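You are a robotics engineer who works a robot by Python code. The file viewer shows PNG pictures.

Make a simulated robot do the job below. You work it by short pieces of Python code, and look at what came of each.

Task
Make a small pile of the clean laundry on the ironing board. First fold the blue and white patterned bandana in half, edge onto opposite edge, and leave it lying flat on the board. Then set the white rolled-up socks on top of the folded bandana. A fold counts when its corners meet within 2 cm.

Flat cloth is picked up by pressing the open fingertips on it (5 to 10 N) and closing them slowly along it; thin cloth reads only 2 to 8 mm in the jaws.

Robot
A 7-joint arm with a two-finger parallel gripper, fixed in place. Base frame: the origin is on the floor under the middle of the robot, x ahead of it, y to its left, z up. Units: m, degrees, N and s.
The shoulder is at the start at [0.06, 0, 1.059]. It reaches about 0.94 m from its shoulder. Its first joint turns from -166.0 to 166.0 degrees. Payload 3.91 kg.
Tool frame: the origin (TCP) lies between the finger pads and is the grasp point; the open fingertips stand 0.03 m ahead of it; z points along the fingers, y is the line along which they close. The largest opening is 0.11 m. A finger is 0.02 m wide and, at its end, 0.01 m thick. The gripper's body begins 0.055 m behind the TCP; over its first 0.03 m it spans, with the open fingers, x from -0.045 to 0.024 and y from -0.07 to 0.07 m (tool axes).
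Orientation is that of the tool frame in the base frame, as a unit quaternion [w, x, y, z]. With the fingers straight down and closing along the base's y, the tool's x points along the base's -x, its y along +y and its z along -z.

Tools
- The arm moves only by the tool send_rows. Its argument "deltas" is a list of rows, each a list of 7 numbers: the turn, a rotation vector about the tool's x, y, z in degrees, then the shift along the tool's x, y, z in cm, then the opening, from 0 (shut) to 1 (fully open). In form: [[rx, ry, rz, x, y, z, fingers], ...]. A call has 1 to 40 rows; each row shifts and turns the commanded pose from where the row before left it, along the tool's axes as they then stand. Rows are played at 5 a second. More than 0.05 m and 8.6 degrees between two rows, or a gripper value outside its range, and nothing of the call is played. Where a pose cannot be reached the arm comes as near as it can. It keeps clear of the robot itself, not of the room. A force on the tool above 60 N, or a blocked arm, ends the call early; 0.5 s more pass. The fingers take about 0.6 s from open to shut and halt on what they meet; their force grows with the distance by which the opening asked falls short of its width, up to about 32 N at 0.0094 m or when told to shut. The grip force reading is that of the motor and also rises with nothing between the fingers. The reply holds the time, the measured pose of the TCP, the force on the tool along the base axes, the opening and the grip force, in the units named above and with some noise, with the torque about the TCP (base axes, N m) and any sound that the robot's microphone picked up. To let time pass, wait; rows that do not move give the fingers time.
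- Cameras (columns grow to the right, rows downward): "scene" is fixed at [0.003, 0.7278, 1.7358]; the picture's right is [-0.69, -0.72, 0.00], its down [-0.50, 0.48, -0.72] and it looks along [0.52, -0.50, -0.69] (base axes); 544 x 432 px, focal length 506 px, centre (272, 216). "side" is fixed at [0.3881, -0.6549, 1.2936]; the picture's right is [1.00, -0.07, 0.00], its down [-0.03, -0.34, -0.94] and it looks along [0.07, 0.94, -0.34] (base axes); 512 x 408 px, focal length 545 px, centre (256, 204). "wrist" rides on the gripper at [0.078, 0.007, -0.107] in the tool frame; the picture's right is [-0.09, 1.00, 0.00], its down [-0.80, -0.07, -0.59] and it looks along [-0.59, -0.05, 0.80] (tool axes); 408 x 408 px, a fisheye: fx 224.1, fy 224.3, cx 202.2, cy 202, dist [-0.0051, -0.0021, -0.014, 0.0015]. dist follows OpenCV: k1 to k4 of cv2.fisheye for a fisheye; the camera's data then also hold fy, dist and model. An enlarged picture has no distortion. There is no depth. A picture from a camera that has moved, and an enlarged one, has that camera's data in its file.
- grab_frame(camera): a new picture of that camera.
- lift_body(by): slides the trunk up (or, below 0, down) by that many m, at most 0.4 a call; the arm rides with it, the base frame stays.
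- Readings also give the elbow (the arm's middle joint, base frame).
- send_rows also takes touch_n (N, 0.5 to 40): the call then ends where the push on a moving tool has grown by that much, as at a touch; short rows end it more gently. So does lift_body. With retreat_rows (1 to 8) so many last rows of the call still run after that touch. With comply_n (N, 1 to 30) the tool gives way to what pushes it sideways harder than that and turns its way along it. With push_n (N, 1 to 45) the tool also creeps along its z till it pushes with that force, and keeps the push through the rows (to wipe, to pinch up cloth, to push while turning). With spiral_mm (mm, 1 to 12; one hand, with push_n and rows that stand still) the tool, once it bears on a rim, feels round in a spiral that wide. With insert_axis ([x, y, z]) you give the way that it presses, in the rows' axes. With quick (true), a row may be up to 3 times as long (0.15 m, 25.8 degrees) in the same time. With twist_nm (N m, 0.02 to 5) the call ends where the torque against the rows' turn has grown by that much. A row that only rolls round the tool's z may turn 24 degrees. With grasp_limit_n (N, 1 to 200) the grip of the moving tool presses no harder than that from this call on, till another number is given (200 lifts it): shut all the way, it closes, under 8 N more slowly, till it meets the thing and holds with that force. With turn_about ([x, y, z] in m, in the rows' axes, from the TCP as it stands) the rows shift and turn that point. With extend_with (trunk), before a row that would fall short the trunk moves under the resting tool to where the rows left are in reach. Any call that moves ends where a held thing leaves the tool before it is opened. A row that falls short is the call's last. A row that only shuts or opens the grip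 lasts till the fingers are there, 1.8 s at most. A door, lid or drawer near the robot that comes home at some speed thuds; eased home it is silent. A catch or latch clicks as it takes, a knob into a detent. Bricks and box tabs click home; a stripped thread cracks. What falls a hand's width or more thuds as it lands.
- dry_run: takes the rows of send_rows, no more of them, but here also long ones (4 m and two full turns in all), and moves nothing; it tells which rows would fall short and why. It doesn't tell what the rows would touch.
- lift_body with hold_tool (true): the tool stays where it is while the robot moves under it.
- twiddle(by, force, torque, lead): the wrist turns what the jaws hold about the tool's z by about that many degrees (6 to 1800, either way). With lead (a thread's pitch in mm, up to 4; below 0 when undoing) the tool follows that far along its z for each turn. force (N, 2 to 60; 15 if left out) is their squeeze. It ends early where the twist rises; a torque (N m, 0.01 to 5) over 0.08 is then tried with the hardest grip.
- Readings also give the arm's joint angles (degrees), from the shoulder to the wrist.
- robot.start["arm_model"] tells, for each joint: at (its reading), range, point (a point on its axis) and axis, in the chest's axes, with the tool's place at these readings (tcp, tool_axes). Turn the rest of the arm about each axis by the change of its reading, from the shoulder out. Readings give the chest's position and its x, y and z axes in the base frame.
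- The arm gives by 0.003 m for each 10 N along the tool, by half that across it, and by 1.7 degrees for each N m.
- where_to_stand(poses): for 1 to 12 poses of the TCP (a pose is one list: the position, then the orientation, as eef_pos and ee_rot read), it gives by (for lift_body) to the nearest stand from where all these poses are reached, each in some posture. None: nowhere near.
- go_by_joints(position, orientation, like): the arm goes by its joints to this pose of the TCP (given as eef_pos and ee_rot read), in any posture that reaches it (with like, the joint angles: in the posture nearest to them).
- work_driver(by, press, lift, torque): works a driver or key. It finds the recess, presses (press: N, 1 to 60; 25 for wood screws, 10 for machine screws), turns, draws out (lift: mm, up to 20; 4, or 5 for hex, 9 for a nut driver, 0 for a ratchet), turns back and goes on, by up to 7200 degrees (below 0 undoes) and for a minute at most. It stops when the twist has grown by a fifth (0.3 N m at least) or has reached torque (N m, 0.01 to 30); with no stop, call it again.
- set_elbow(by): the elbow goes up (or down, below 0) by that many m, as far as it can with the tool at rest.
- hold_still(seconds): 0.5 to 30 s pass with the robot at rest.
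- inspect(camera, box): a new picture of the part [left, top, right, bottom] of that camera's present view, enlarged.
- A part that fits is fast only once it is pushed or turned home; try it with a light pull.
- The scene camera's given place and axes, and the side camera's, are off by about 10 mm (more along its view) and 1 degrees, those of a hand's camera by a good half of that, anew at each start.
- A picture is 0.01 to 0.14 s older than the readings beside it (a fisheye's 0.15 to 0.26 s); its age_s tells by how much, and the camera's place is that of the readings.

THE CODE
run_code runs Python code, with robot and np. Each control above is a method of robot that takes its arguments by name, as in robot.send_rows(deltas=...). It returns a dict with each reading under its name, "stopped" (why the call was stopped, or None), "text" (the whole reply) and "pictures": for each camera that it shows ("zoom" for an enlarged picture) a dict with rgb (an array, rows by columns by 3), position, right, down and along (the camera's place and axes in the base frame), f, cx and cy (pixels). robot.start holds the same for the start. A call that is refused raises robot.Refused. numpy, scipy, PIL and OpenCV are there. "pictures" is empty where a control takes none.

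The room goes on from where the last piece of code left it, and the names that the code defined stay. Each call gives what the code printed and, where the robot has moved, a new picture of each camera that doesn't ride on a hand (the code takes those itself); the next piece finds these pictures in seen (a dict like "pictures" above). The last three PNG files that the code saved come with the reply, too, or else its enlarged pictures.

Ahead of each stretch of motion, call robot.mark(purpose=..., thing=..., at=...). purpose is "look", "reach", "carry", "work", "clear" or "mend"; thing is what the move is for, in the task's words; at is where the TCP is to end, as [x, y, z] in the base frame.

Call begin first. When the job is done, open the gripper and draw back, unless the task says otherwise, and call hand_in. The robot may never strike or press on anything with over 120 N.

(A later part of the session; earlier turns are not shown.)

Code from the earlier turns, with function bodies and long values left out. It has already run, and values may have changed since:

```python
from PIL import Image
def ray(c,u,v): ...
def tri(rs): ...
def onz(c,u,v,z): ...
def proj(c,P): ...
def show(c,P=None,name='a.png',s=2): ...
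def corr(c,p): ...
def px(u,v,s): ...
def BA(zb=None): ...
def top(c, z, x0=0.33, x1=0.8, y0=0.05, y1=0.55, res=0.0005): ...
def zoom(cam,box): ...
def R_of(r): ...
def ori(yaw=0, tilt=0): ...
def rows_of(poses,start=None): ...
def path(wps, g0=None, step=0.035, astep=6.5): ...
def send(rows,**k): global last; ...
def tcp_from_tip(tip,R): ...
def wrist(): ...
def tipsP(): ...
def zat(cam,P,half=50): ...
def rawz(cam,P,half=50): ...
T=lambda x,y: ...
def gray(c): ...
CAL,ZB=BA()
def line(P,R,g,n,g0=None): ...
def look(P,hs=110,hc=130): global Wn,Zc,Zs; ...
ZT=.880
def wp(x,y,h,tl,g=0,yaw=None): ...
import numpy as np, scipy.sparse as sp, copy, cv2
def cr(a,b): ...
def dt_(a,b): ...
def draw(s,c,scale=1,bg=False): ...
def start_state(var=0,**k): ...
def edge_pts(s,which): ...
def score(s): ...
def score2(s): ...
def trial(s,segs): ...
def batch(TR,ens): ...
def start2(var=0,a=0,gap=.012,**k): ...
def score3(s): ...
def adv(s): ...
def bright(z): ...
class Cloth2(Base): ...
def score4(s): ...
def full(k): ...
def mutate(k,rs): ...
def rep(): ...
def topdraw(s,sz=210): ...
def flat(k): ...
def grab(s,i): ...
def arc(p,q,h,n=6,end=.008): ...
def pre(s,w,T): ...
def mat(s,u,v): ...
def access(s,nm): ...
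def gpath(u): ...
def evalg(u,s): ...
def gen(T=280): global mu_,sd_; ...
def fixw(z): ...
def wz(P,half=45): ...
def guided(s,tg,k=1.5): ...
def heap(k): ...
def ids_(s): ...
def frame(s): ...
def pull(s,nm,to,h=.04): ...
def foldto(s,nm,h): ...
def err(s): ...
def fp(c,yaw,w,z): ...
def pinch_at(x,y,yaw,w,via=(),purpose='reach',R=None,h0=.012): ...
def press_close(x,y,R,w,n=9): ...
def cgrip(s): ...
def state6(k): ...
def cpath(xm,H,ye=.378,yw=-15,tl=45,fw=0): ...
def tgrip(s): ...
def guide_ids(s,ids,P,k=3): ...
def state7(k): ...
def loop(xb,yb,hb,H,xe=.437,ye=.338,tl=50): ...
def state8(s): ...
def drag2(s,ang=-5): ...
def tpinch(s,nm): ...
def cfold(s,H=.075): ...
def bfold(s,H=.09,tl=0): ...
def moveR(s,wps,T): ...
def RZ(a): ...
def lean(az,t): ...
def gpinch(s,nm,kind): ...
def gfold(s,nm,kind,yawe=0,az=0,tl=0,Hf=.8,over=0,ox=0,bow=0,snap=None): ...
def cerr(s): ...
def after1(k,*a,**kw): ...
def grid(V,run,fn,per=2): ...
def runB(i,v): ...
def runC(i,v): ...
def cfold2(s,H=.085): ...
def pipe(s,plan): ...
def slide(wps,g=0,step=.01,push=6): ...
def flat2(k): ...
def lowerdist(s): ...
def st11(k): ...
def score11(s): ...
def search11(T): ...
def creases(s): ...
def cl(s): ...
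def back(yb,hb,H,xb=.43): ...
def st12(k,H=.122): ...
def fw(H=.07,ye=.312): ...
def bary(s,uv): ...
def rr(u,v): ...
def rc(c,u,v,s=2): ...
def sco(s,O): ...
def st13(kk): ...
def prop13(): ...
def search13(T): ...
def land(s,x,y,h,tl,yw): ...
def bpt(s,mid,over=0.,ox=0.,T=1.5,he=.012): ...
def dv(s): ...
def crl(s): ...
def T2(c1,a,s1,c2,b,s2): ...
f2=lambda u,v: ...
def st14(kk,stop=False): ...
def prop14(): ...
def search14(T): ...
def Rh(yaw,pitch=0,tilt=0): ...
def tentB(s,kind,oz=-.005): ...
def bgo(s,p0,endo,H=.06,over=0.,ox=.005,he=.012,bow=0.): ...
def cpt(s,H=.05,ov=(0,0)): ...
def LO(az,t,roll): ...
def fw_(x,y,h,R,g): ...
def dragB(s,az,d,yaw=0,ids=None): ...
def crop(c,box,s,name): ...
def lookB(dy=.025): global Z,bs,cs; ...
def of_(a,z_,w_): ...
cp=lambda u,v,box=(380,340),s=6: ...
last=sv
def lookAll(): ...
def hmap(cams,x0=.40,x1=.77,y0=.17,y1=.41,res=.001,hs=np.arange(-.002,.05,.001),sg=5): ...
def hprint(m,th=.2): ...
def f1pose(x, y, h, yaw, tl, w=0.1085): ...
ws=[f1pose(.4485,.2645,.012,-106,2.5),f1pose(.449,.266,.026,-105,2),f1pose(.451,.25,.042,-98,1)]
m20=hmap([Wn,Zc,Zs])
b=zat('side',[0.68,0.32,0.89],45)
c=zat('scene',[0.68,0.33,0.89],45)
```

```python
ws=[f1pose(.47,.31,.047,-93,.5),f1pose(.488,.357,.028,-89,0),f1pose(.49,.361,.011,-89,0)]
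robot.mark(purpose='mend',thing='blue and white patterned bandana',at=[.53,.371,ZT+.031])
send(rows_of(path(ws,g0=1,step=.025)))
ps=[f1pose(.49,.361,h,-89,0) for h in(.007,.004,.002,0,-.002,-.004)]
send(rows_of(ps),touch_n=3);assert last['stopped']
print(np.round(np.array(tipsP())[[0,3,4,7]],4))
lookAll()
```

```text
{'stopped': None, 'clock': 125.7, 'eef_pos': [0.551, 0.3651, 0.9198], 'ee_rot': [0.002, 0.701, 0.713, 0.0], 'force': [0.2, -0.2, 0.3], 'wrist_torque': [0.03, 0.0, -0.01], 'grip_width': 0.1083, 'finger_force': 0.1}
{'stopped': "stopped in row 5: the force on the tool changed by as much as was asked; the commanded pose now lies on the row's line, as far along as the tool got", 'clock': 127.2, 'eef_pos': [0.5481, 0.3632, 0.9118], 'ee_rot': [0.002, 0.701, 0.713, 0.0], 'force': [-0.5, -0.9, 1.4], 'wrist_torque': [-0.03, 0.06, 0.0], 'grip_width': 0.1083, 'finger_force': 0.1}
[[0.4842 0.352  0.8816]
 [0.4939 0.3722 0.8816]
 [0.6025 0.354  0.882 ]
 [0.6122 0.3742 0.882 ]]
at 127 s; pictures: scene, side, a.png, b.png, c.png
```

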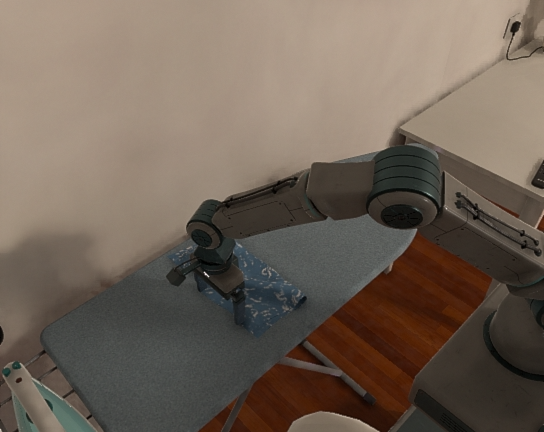

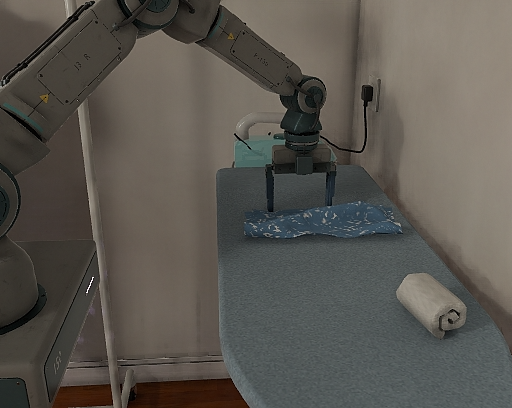

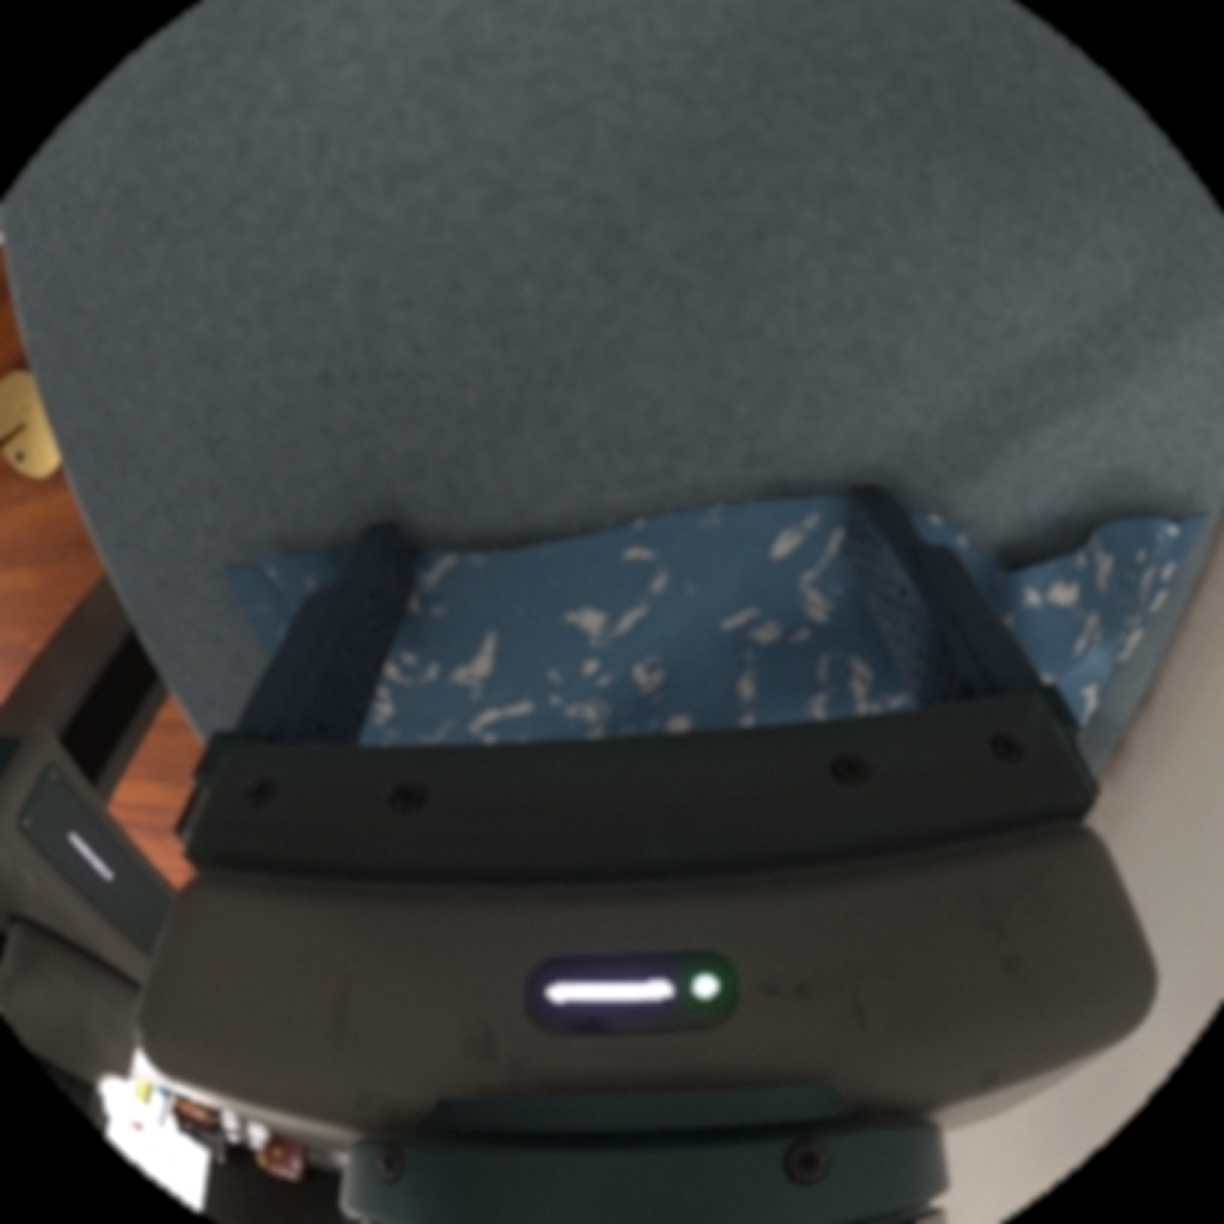

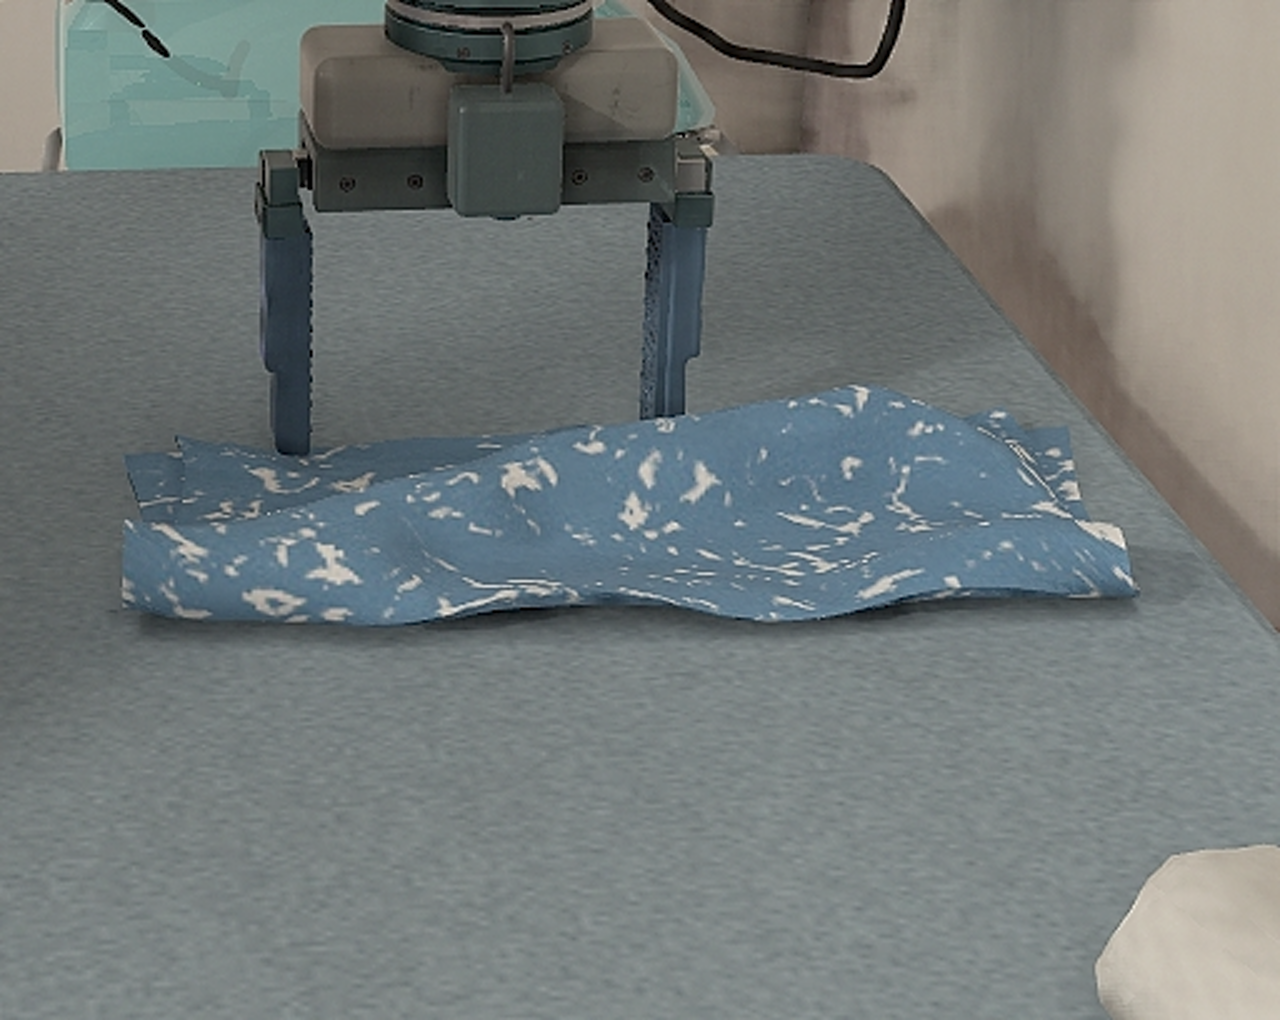

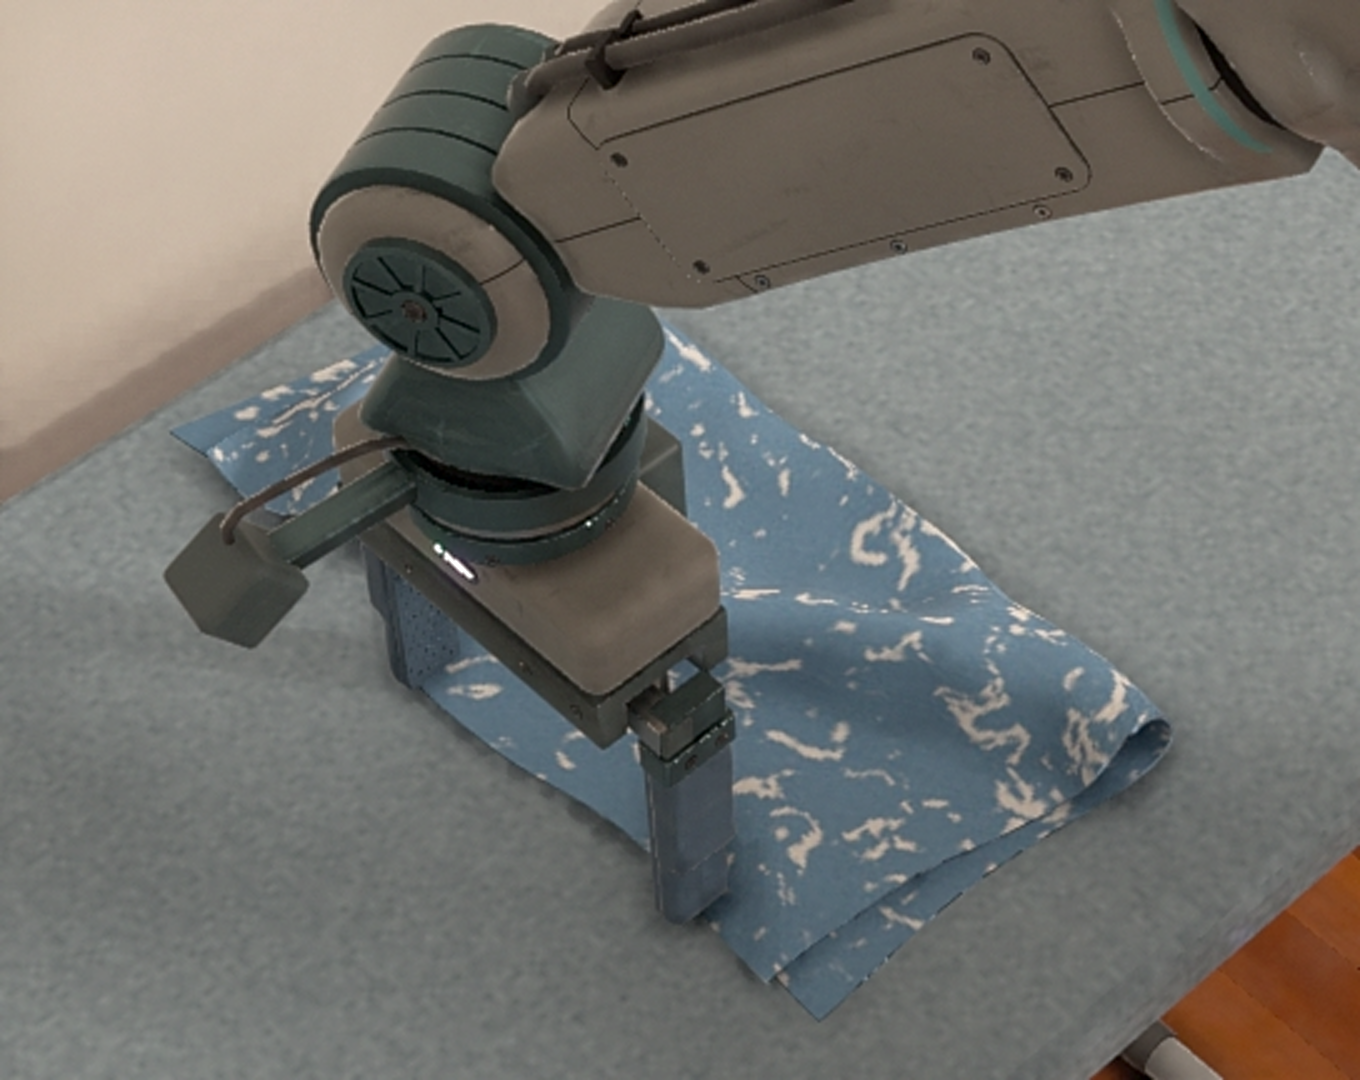

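```python
import inspect as _i
print(last['text'])
lookAll()
```

```text
clock: 127.2
eef_pos: [0.5481, 0.3632, 0.9118]
ee_rot: [0.002, 0.701, 0.713, 0.0]
force: [-0.5, -0.9, 1.4]
wrist_torque: [-0.03, 0.06, 0.0]
grip_width: 0.1083
finger_force: 0.1
joint angles: [-48.6, 48.3, -19.8, 79.2, 17.6, 55.6, 114.0]
elbow: [0.2731, 0.2223, 1.285]
joints allow a turn about the tool's z of: [80.0, -330.0]
trunk travel left (down, up): [-0.504, 0.106]
chest position: [-0.0002, -0.0001, 1.0594]
chest axes: [[1.0, 0.0, 0.0], [0.0, 1.0, -0.0002], [0.0, 0.0002, 1.0]]
stopped in row 5: the force on the tool changed by as much as was asked; the commanded pose now lies on the row's line, as far along as the tool got
at 127 s; pictures: a.png, b.png, c.png
```

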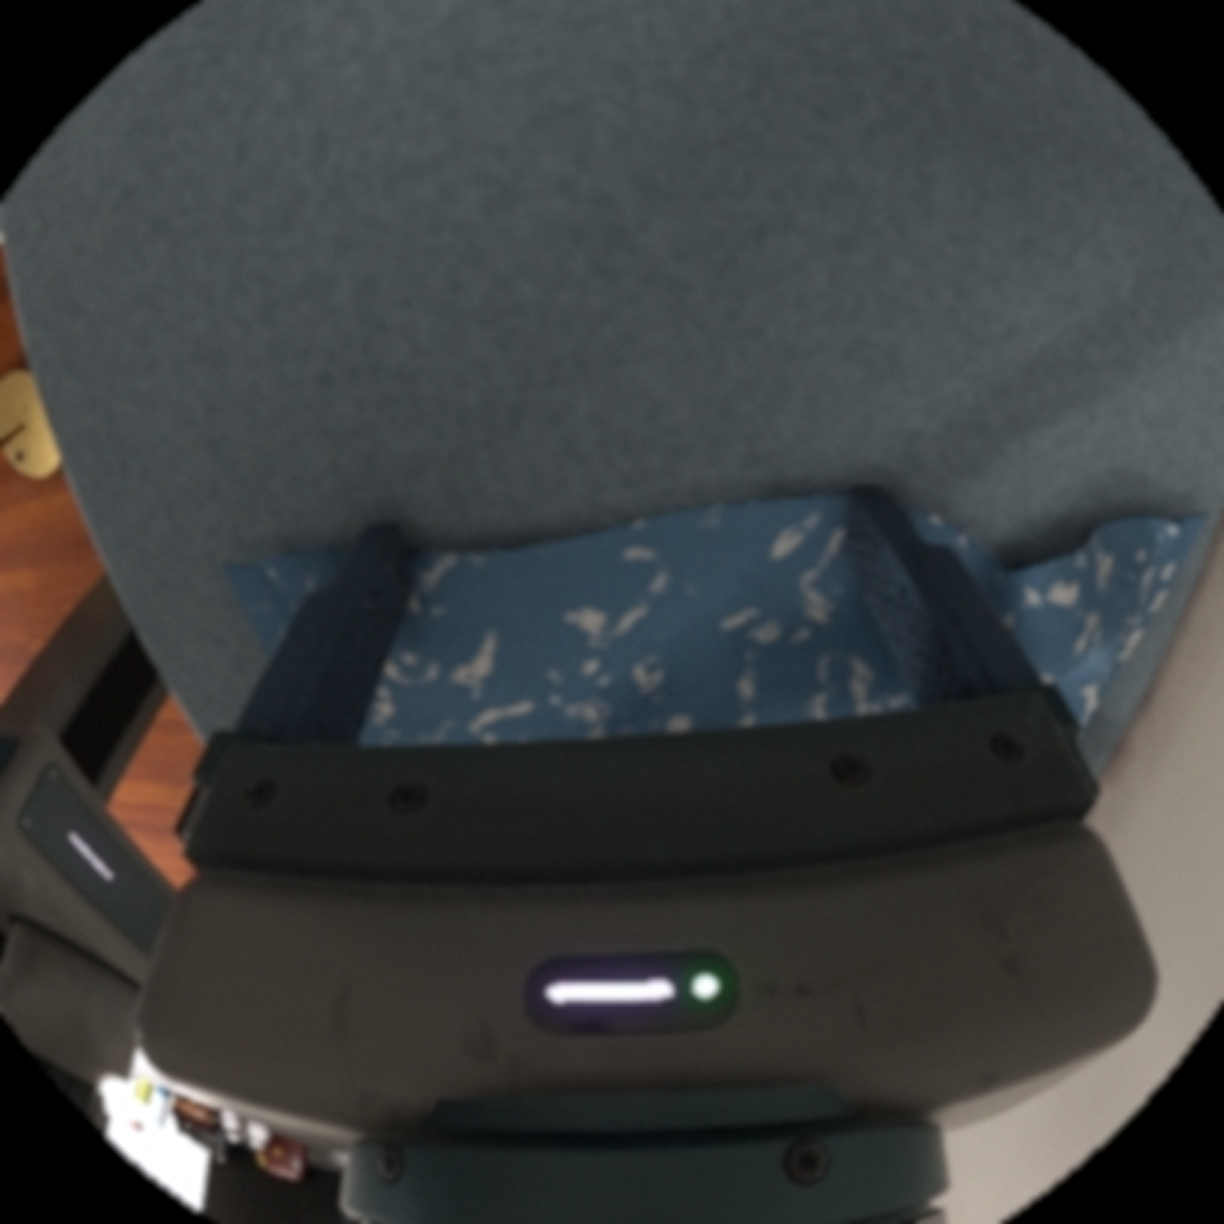

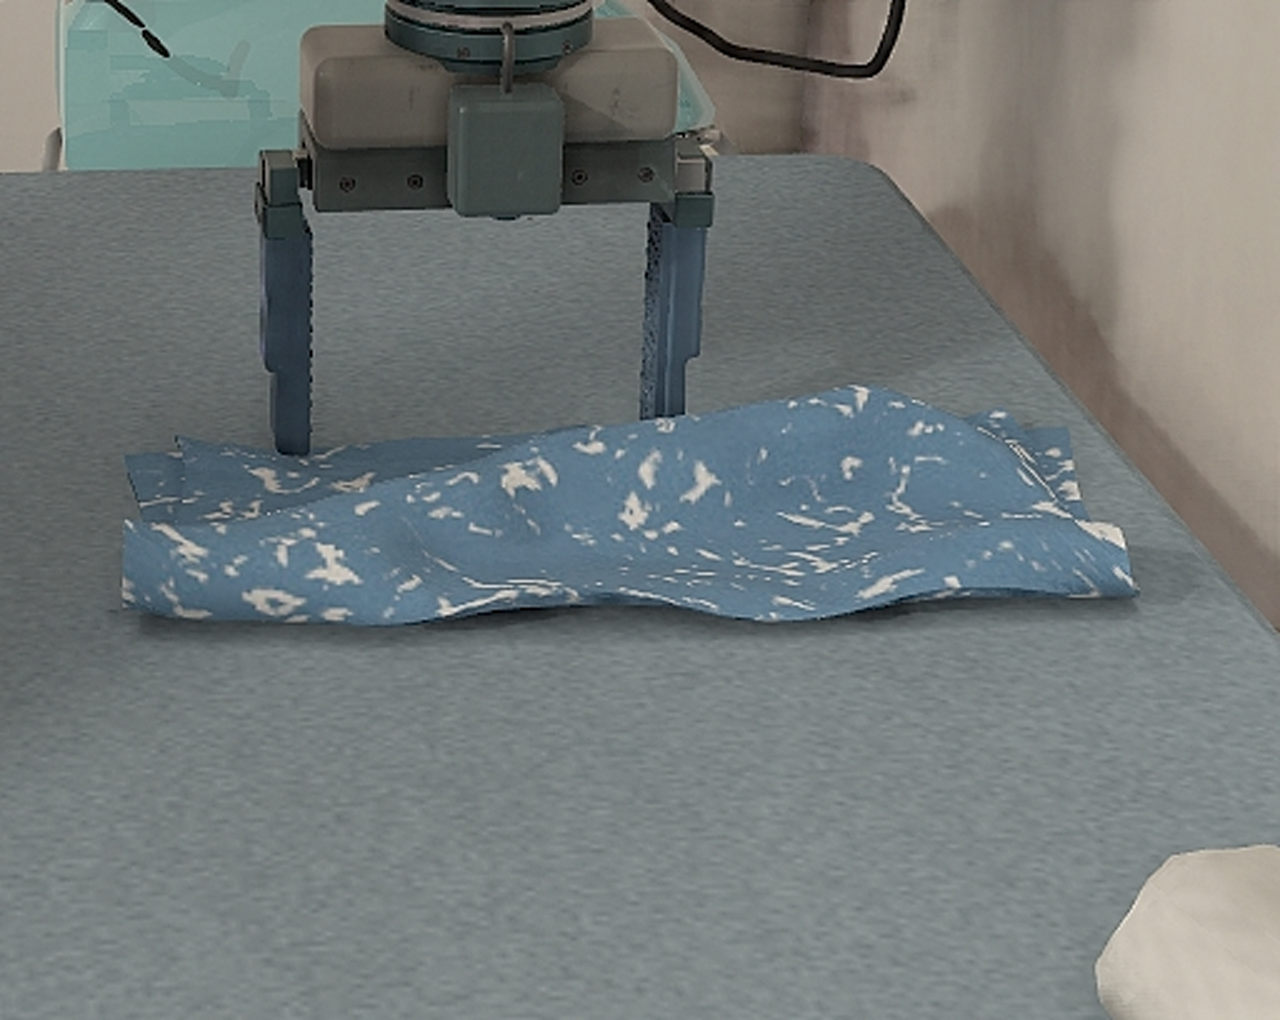

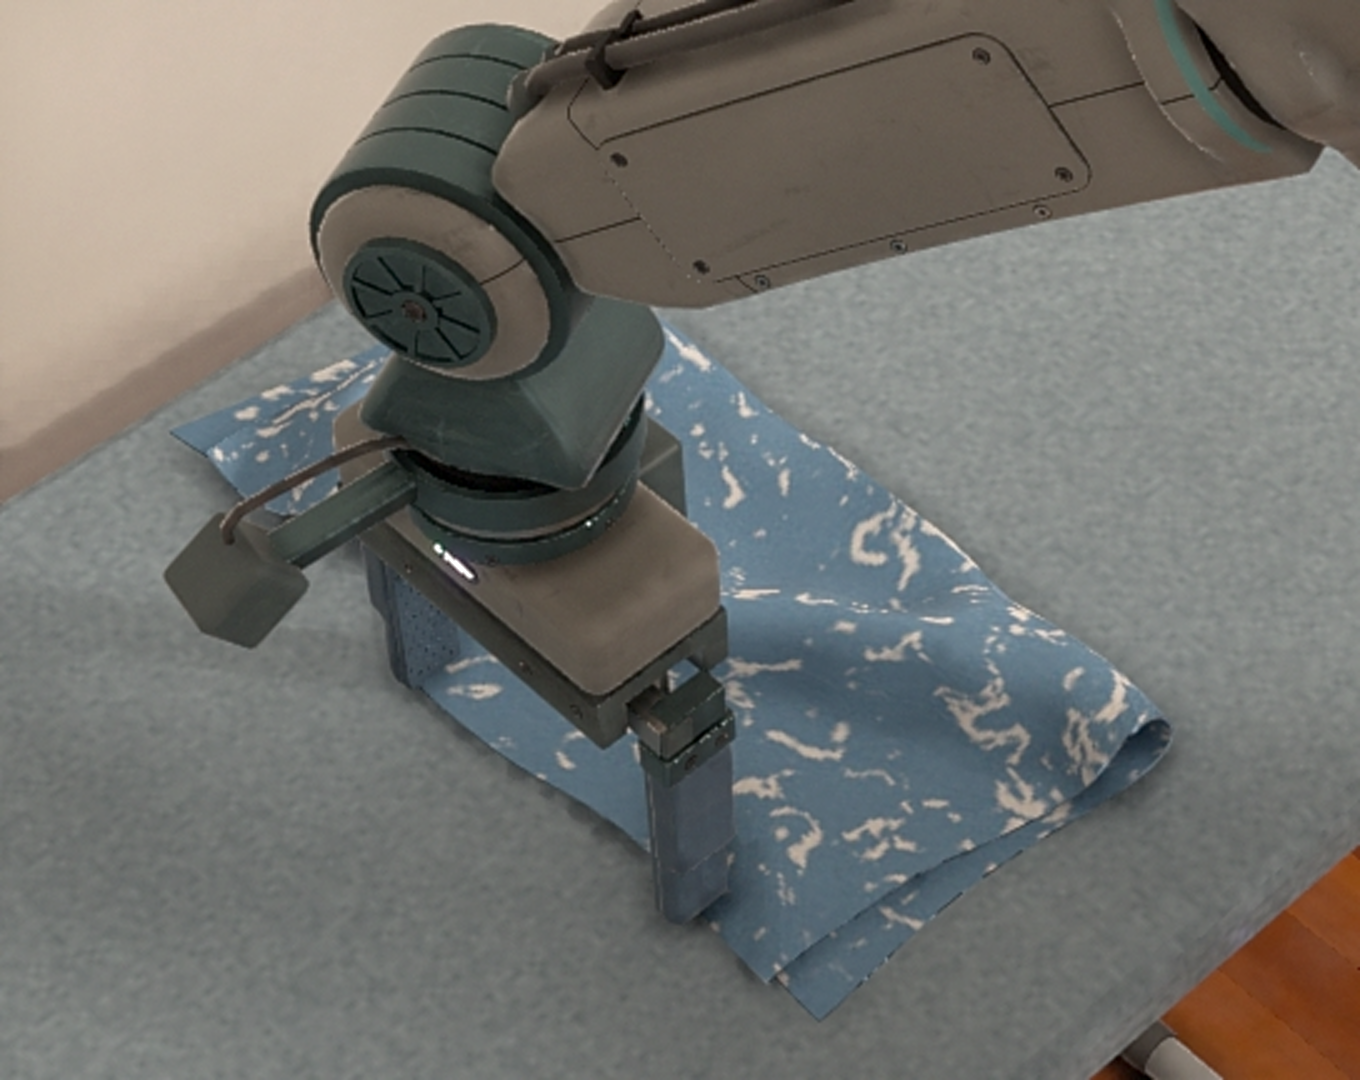

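```python
robot.mark(purpose="mend",thing="blue and white patterned bandana",at=[0.530,0.371,0.911])
slide([(0.530,0.371,-84)],g=1,step=.004)
print(last['text'])
lookAll()
```

```text
{'stopped': None, 'clock': 129.2, 'eef_pos': [0.5314, 0.3685, 0.9118], 'ee_rot': [-0.002, 0.669, 0.743, -0.002], 'force': [3.0, 0.1, 3.9], 'wrist_torque': [-0.06, 0.08, 0.08], 'grip_width': 0.1083, 'finger_force': 0.2}
clock: 129.2
eef_pos: [0.5314, 0.3685, 0.9118]
ee_rot: [-0.002, 0.669, 0.743, -0.002]
force: [3.0, 0.1, 3.9]
wrist_torque: [-0.06, 0.08, 0.08]
grip_width: 0.1083
finger_force: 0.2
joint angles: [-49.4, 47.0, -18.4, 81.6, 16.8, 54.4, 110.6]
elbow: [0.265, 0.2245, 1.2919]
joints allow a turn about the tool's z of: [80.0, -330.0]
trunk travel left (down, up): [-0.504, 0.106]
chest position: [-0.0002, -0.0003, 1.0594]
chest axes: [[1.0, -0.0001, 0.0], [0.0001, 1.0, 0.0001], [0.0, -0.0001, 1.0]]
at 129 s; pictures: scene, side, a.png, b.png, c.png
```

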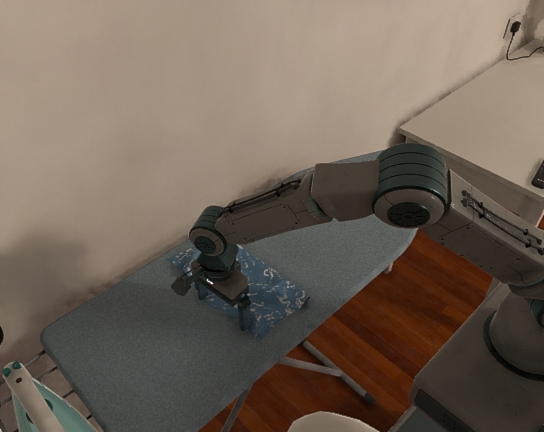

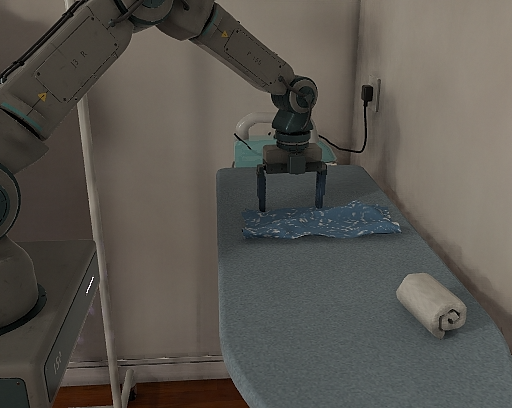

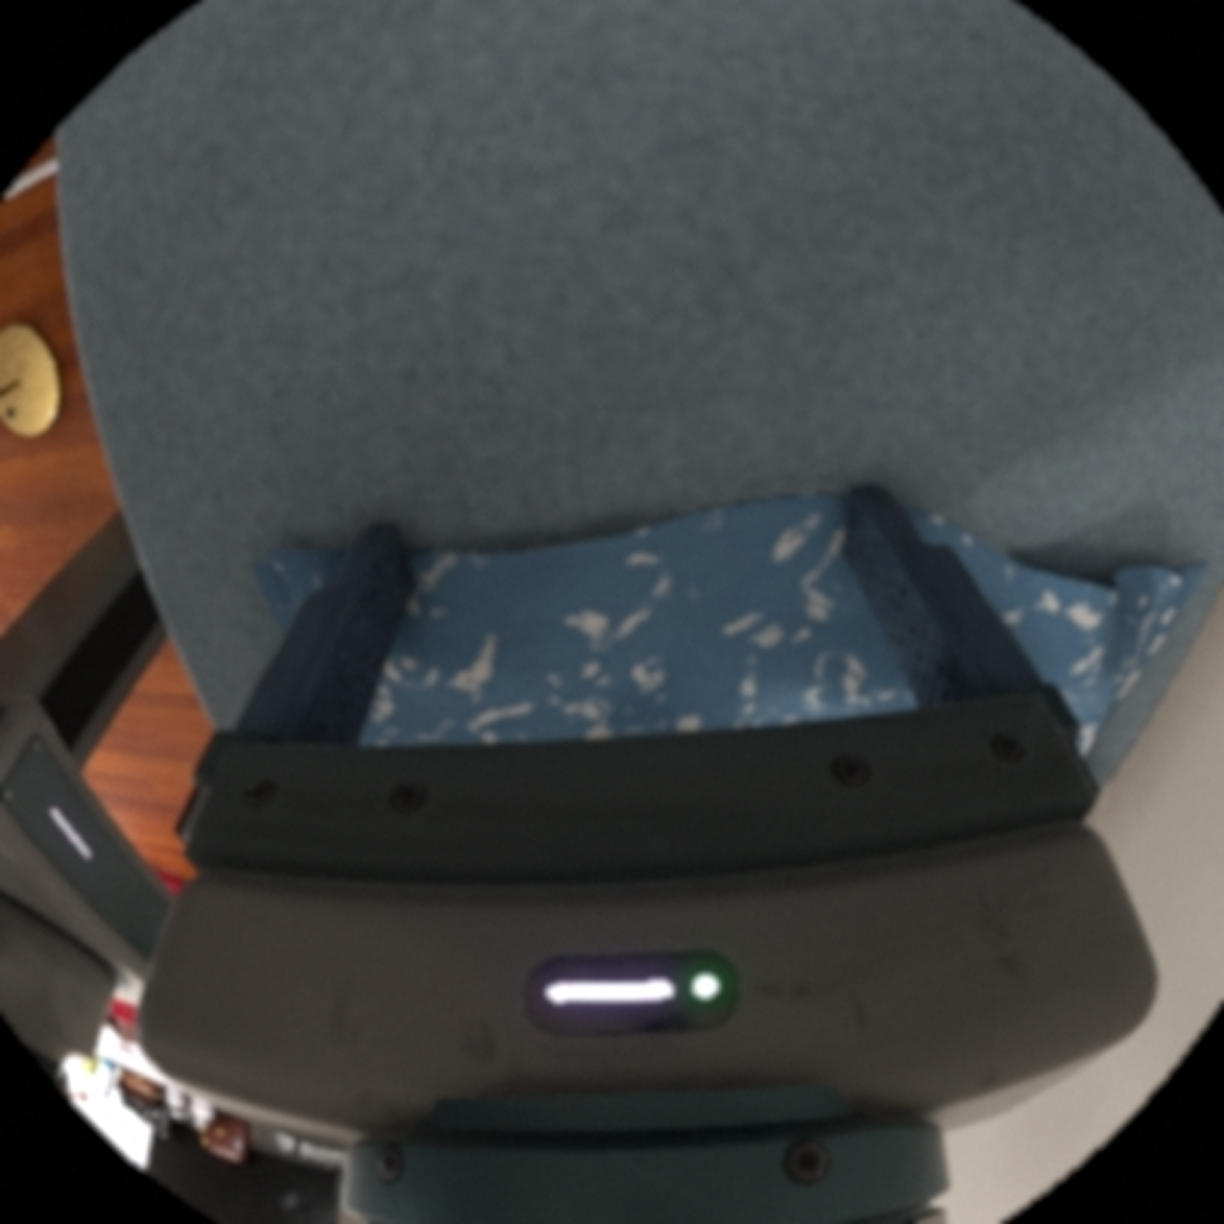

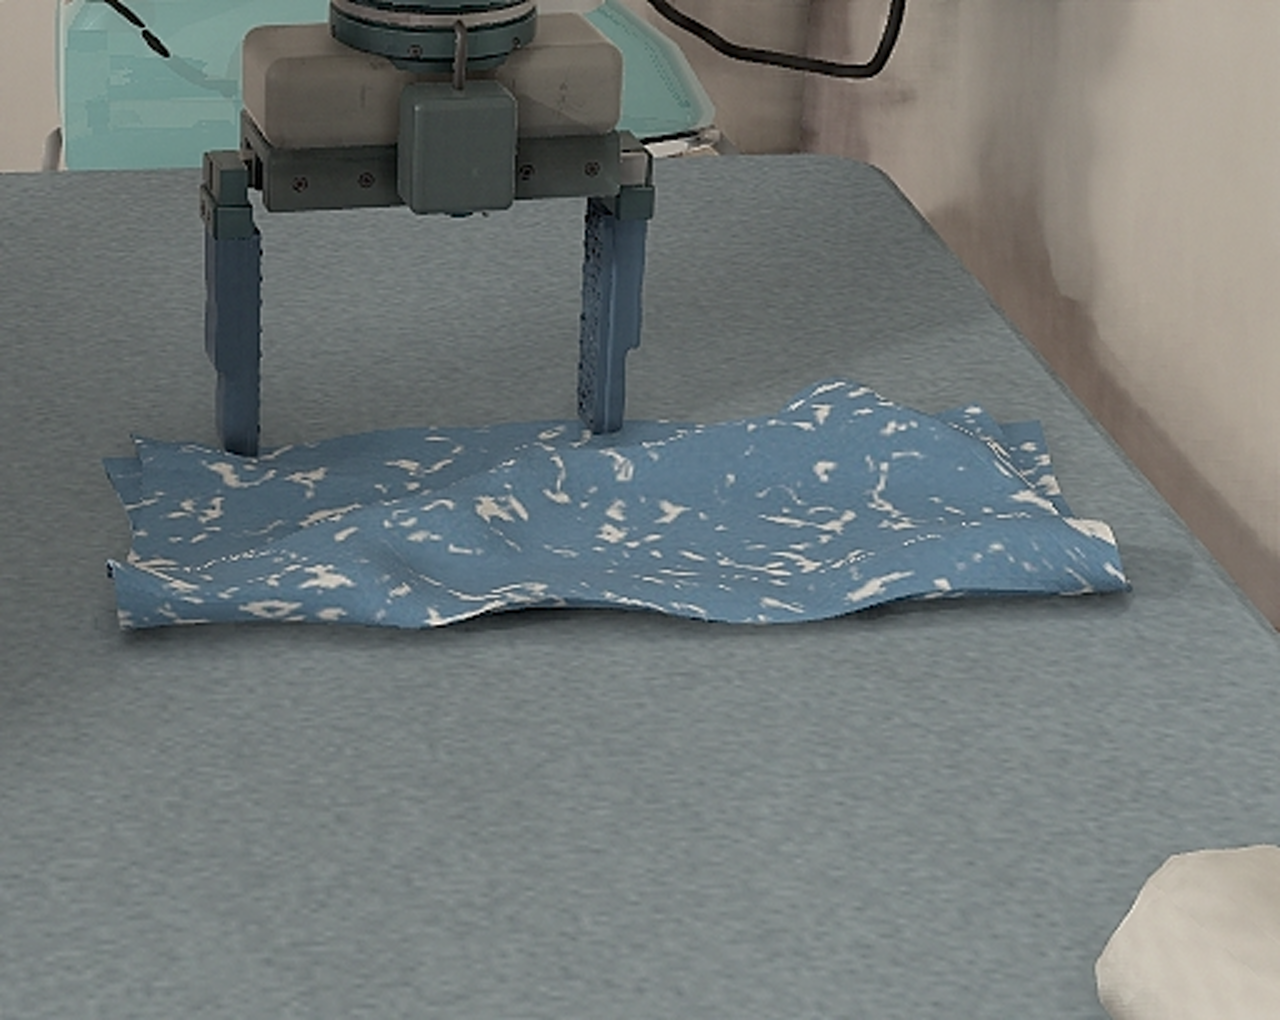

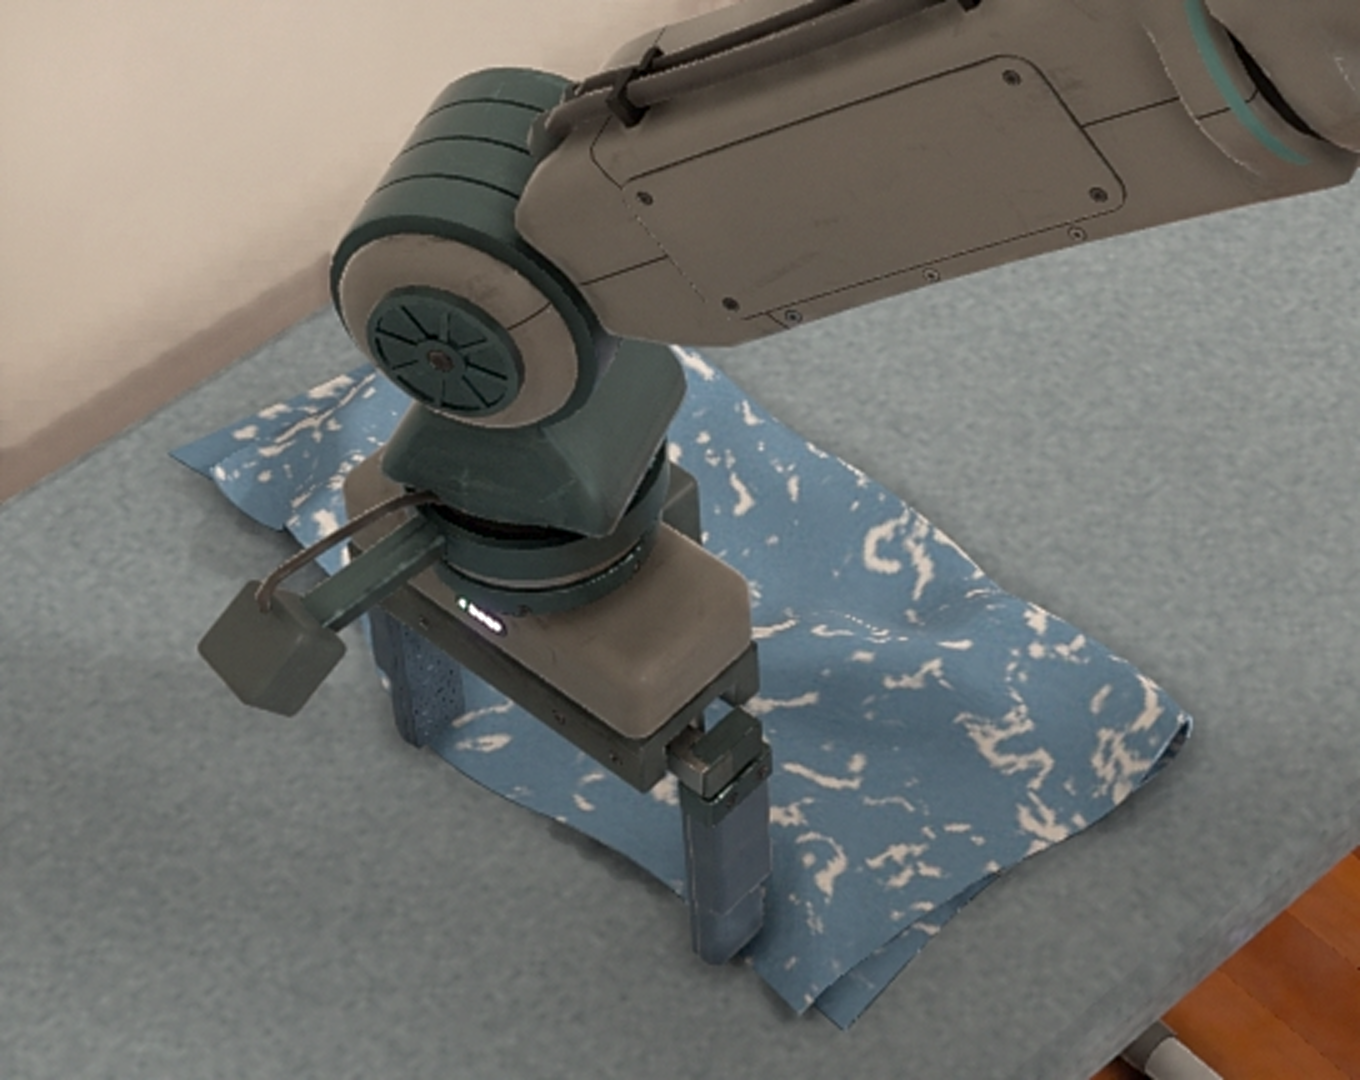

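```python
for n,a,b in [('D',(104,459),(845,1030)),('C',(133,435),(803,1016)),('A',(1040,421),(168,453)),('B',(980,404),(212,470))]:
    print(n,T2(Zs,a,2.5,Zc,b,2.5))
Z1=zat('scene',[0.69,0.34,0.89],38);show(bright(Z1),None,'a.png',2.5)
Z2=zat('side',[0.69,0.34,0.89],42);show(bright(Z2),None,'b.png',2.5)
Z3=wz([0.69,0.35,0.89],45);show(bright(Z3),None,'c.png',2.5)
```

```text
D (array([ 0.4287,  0.3565, -0.0001]), 0.0006)
C (array([0.438 , 0.3638, 0.0047]), 0.0009)
A (array([ 0.7348,  0.3685, -0.0007]), 0.0)
B (array([0.7132, 0.3656, 0.0069]), 0.0003)
at 129 s; pictures: a.png, b.png, c.png
```

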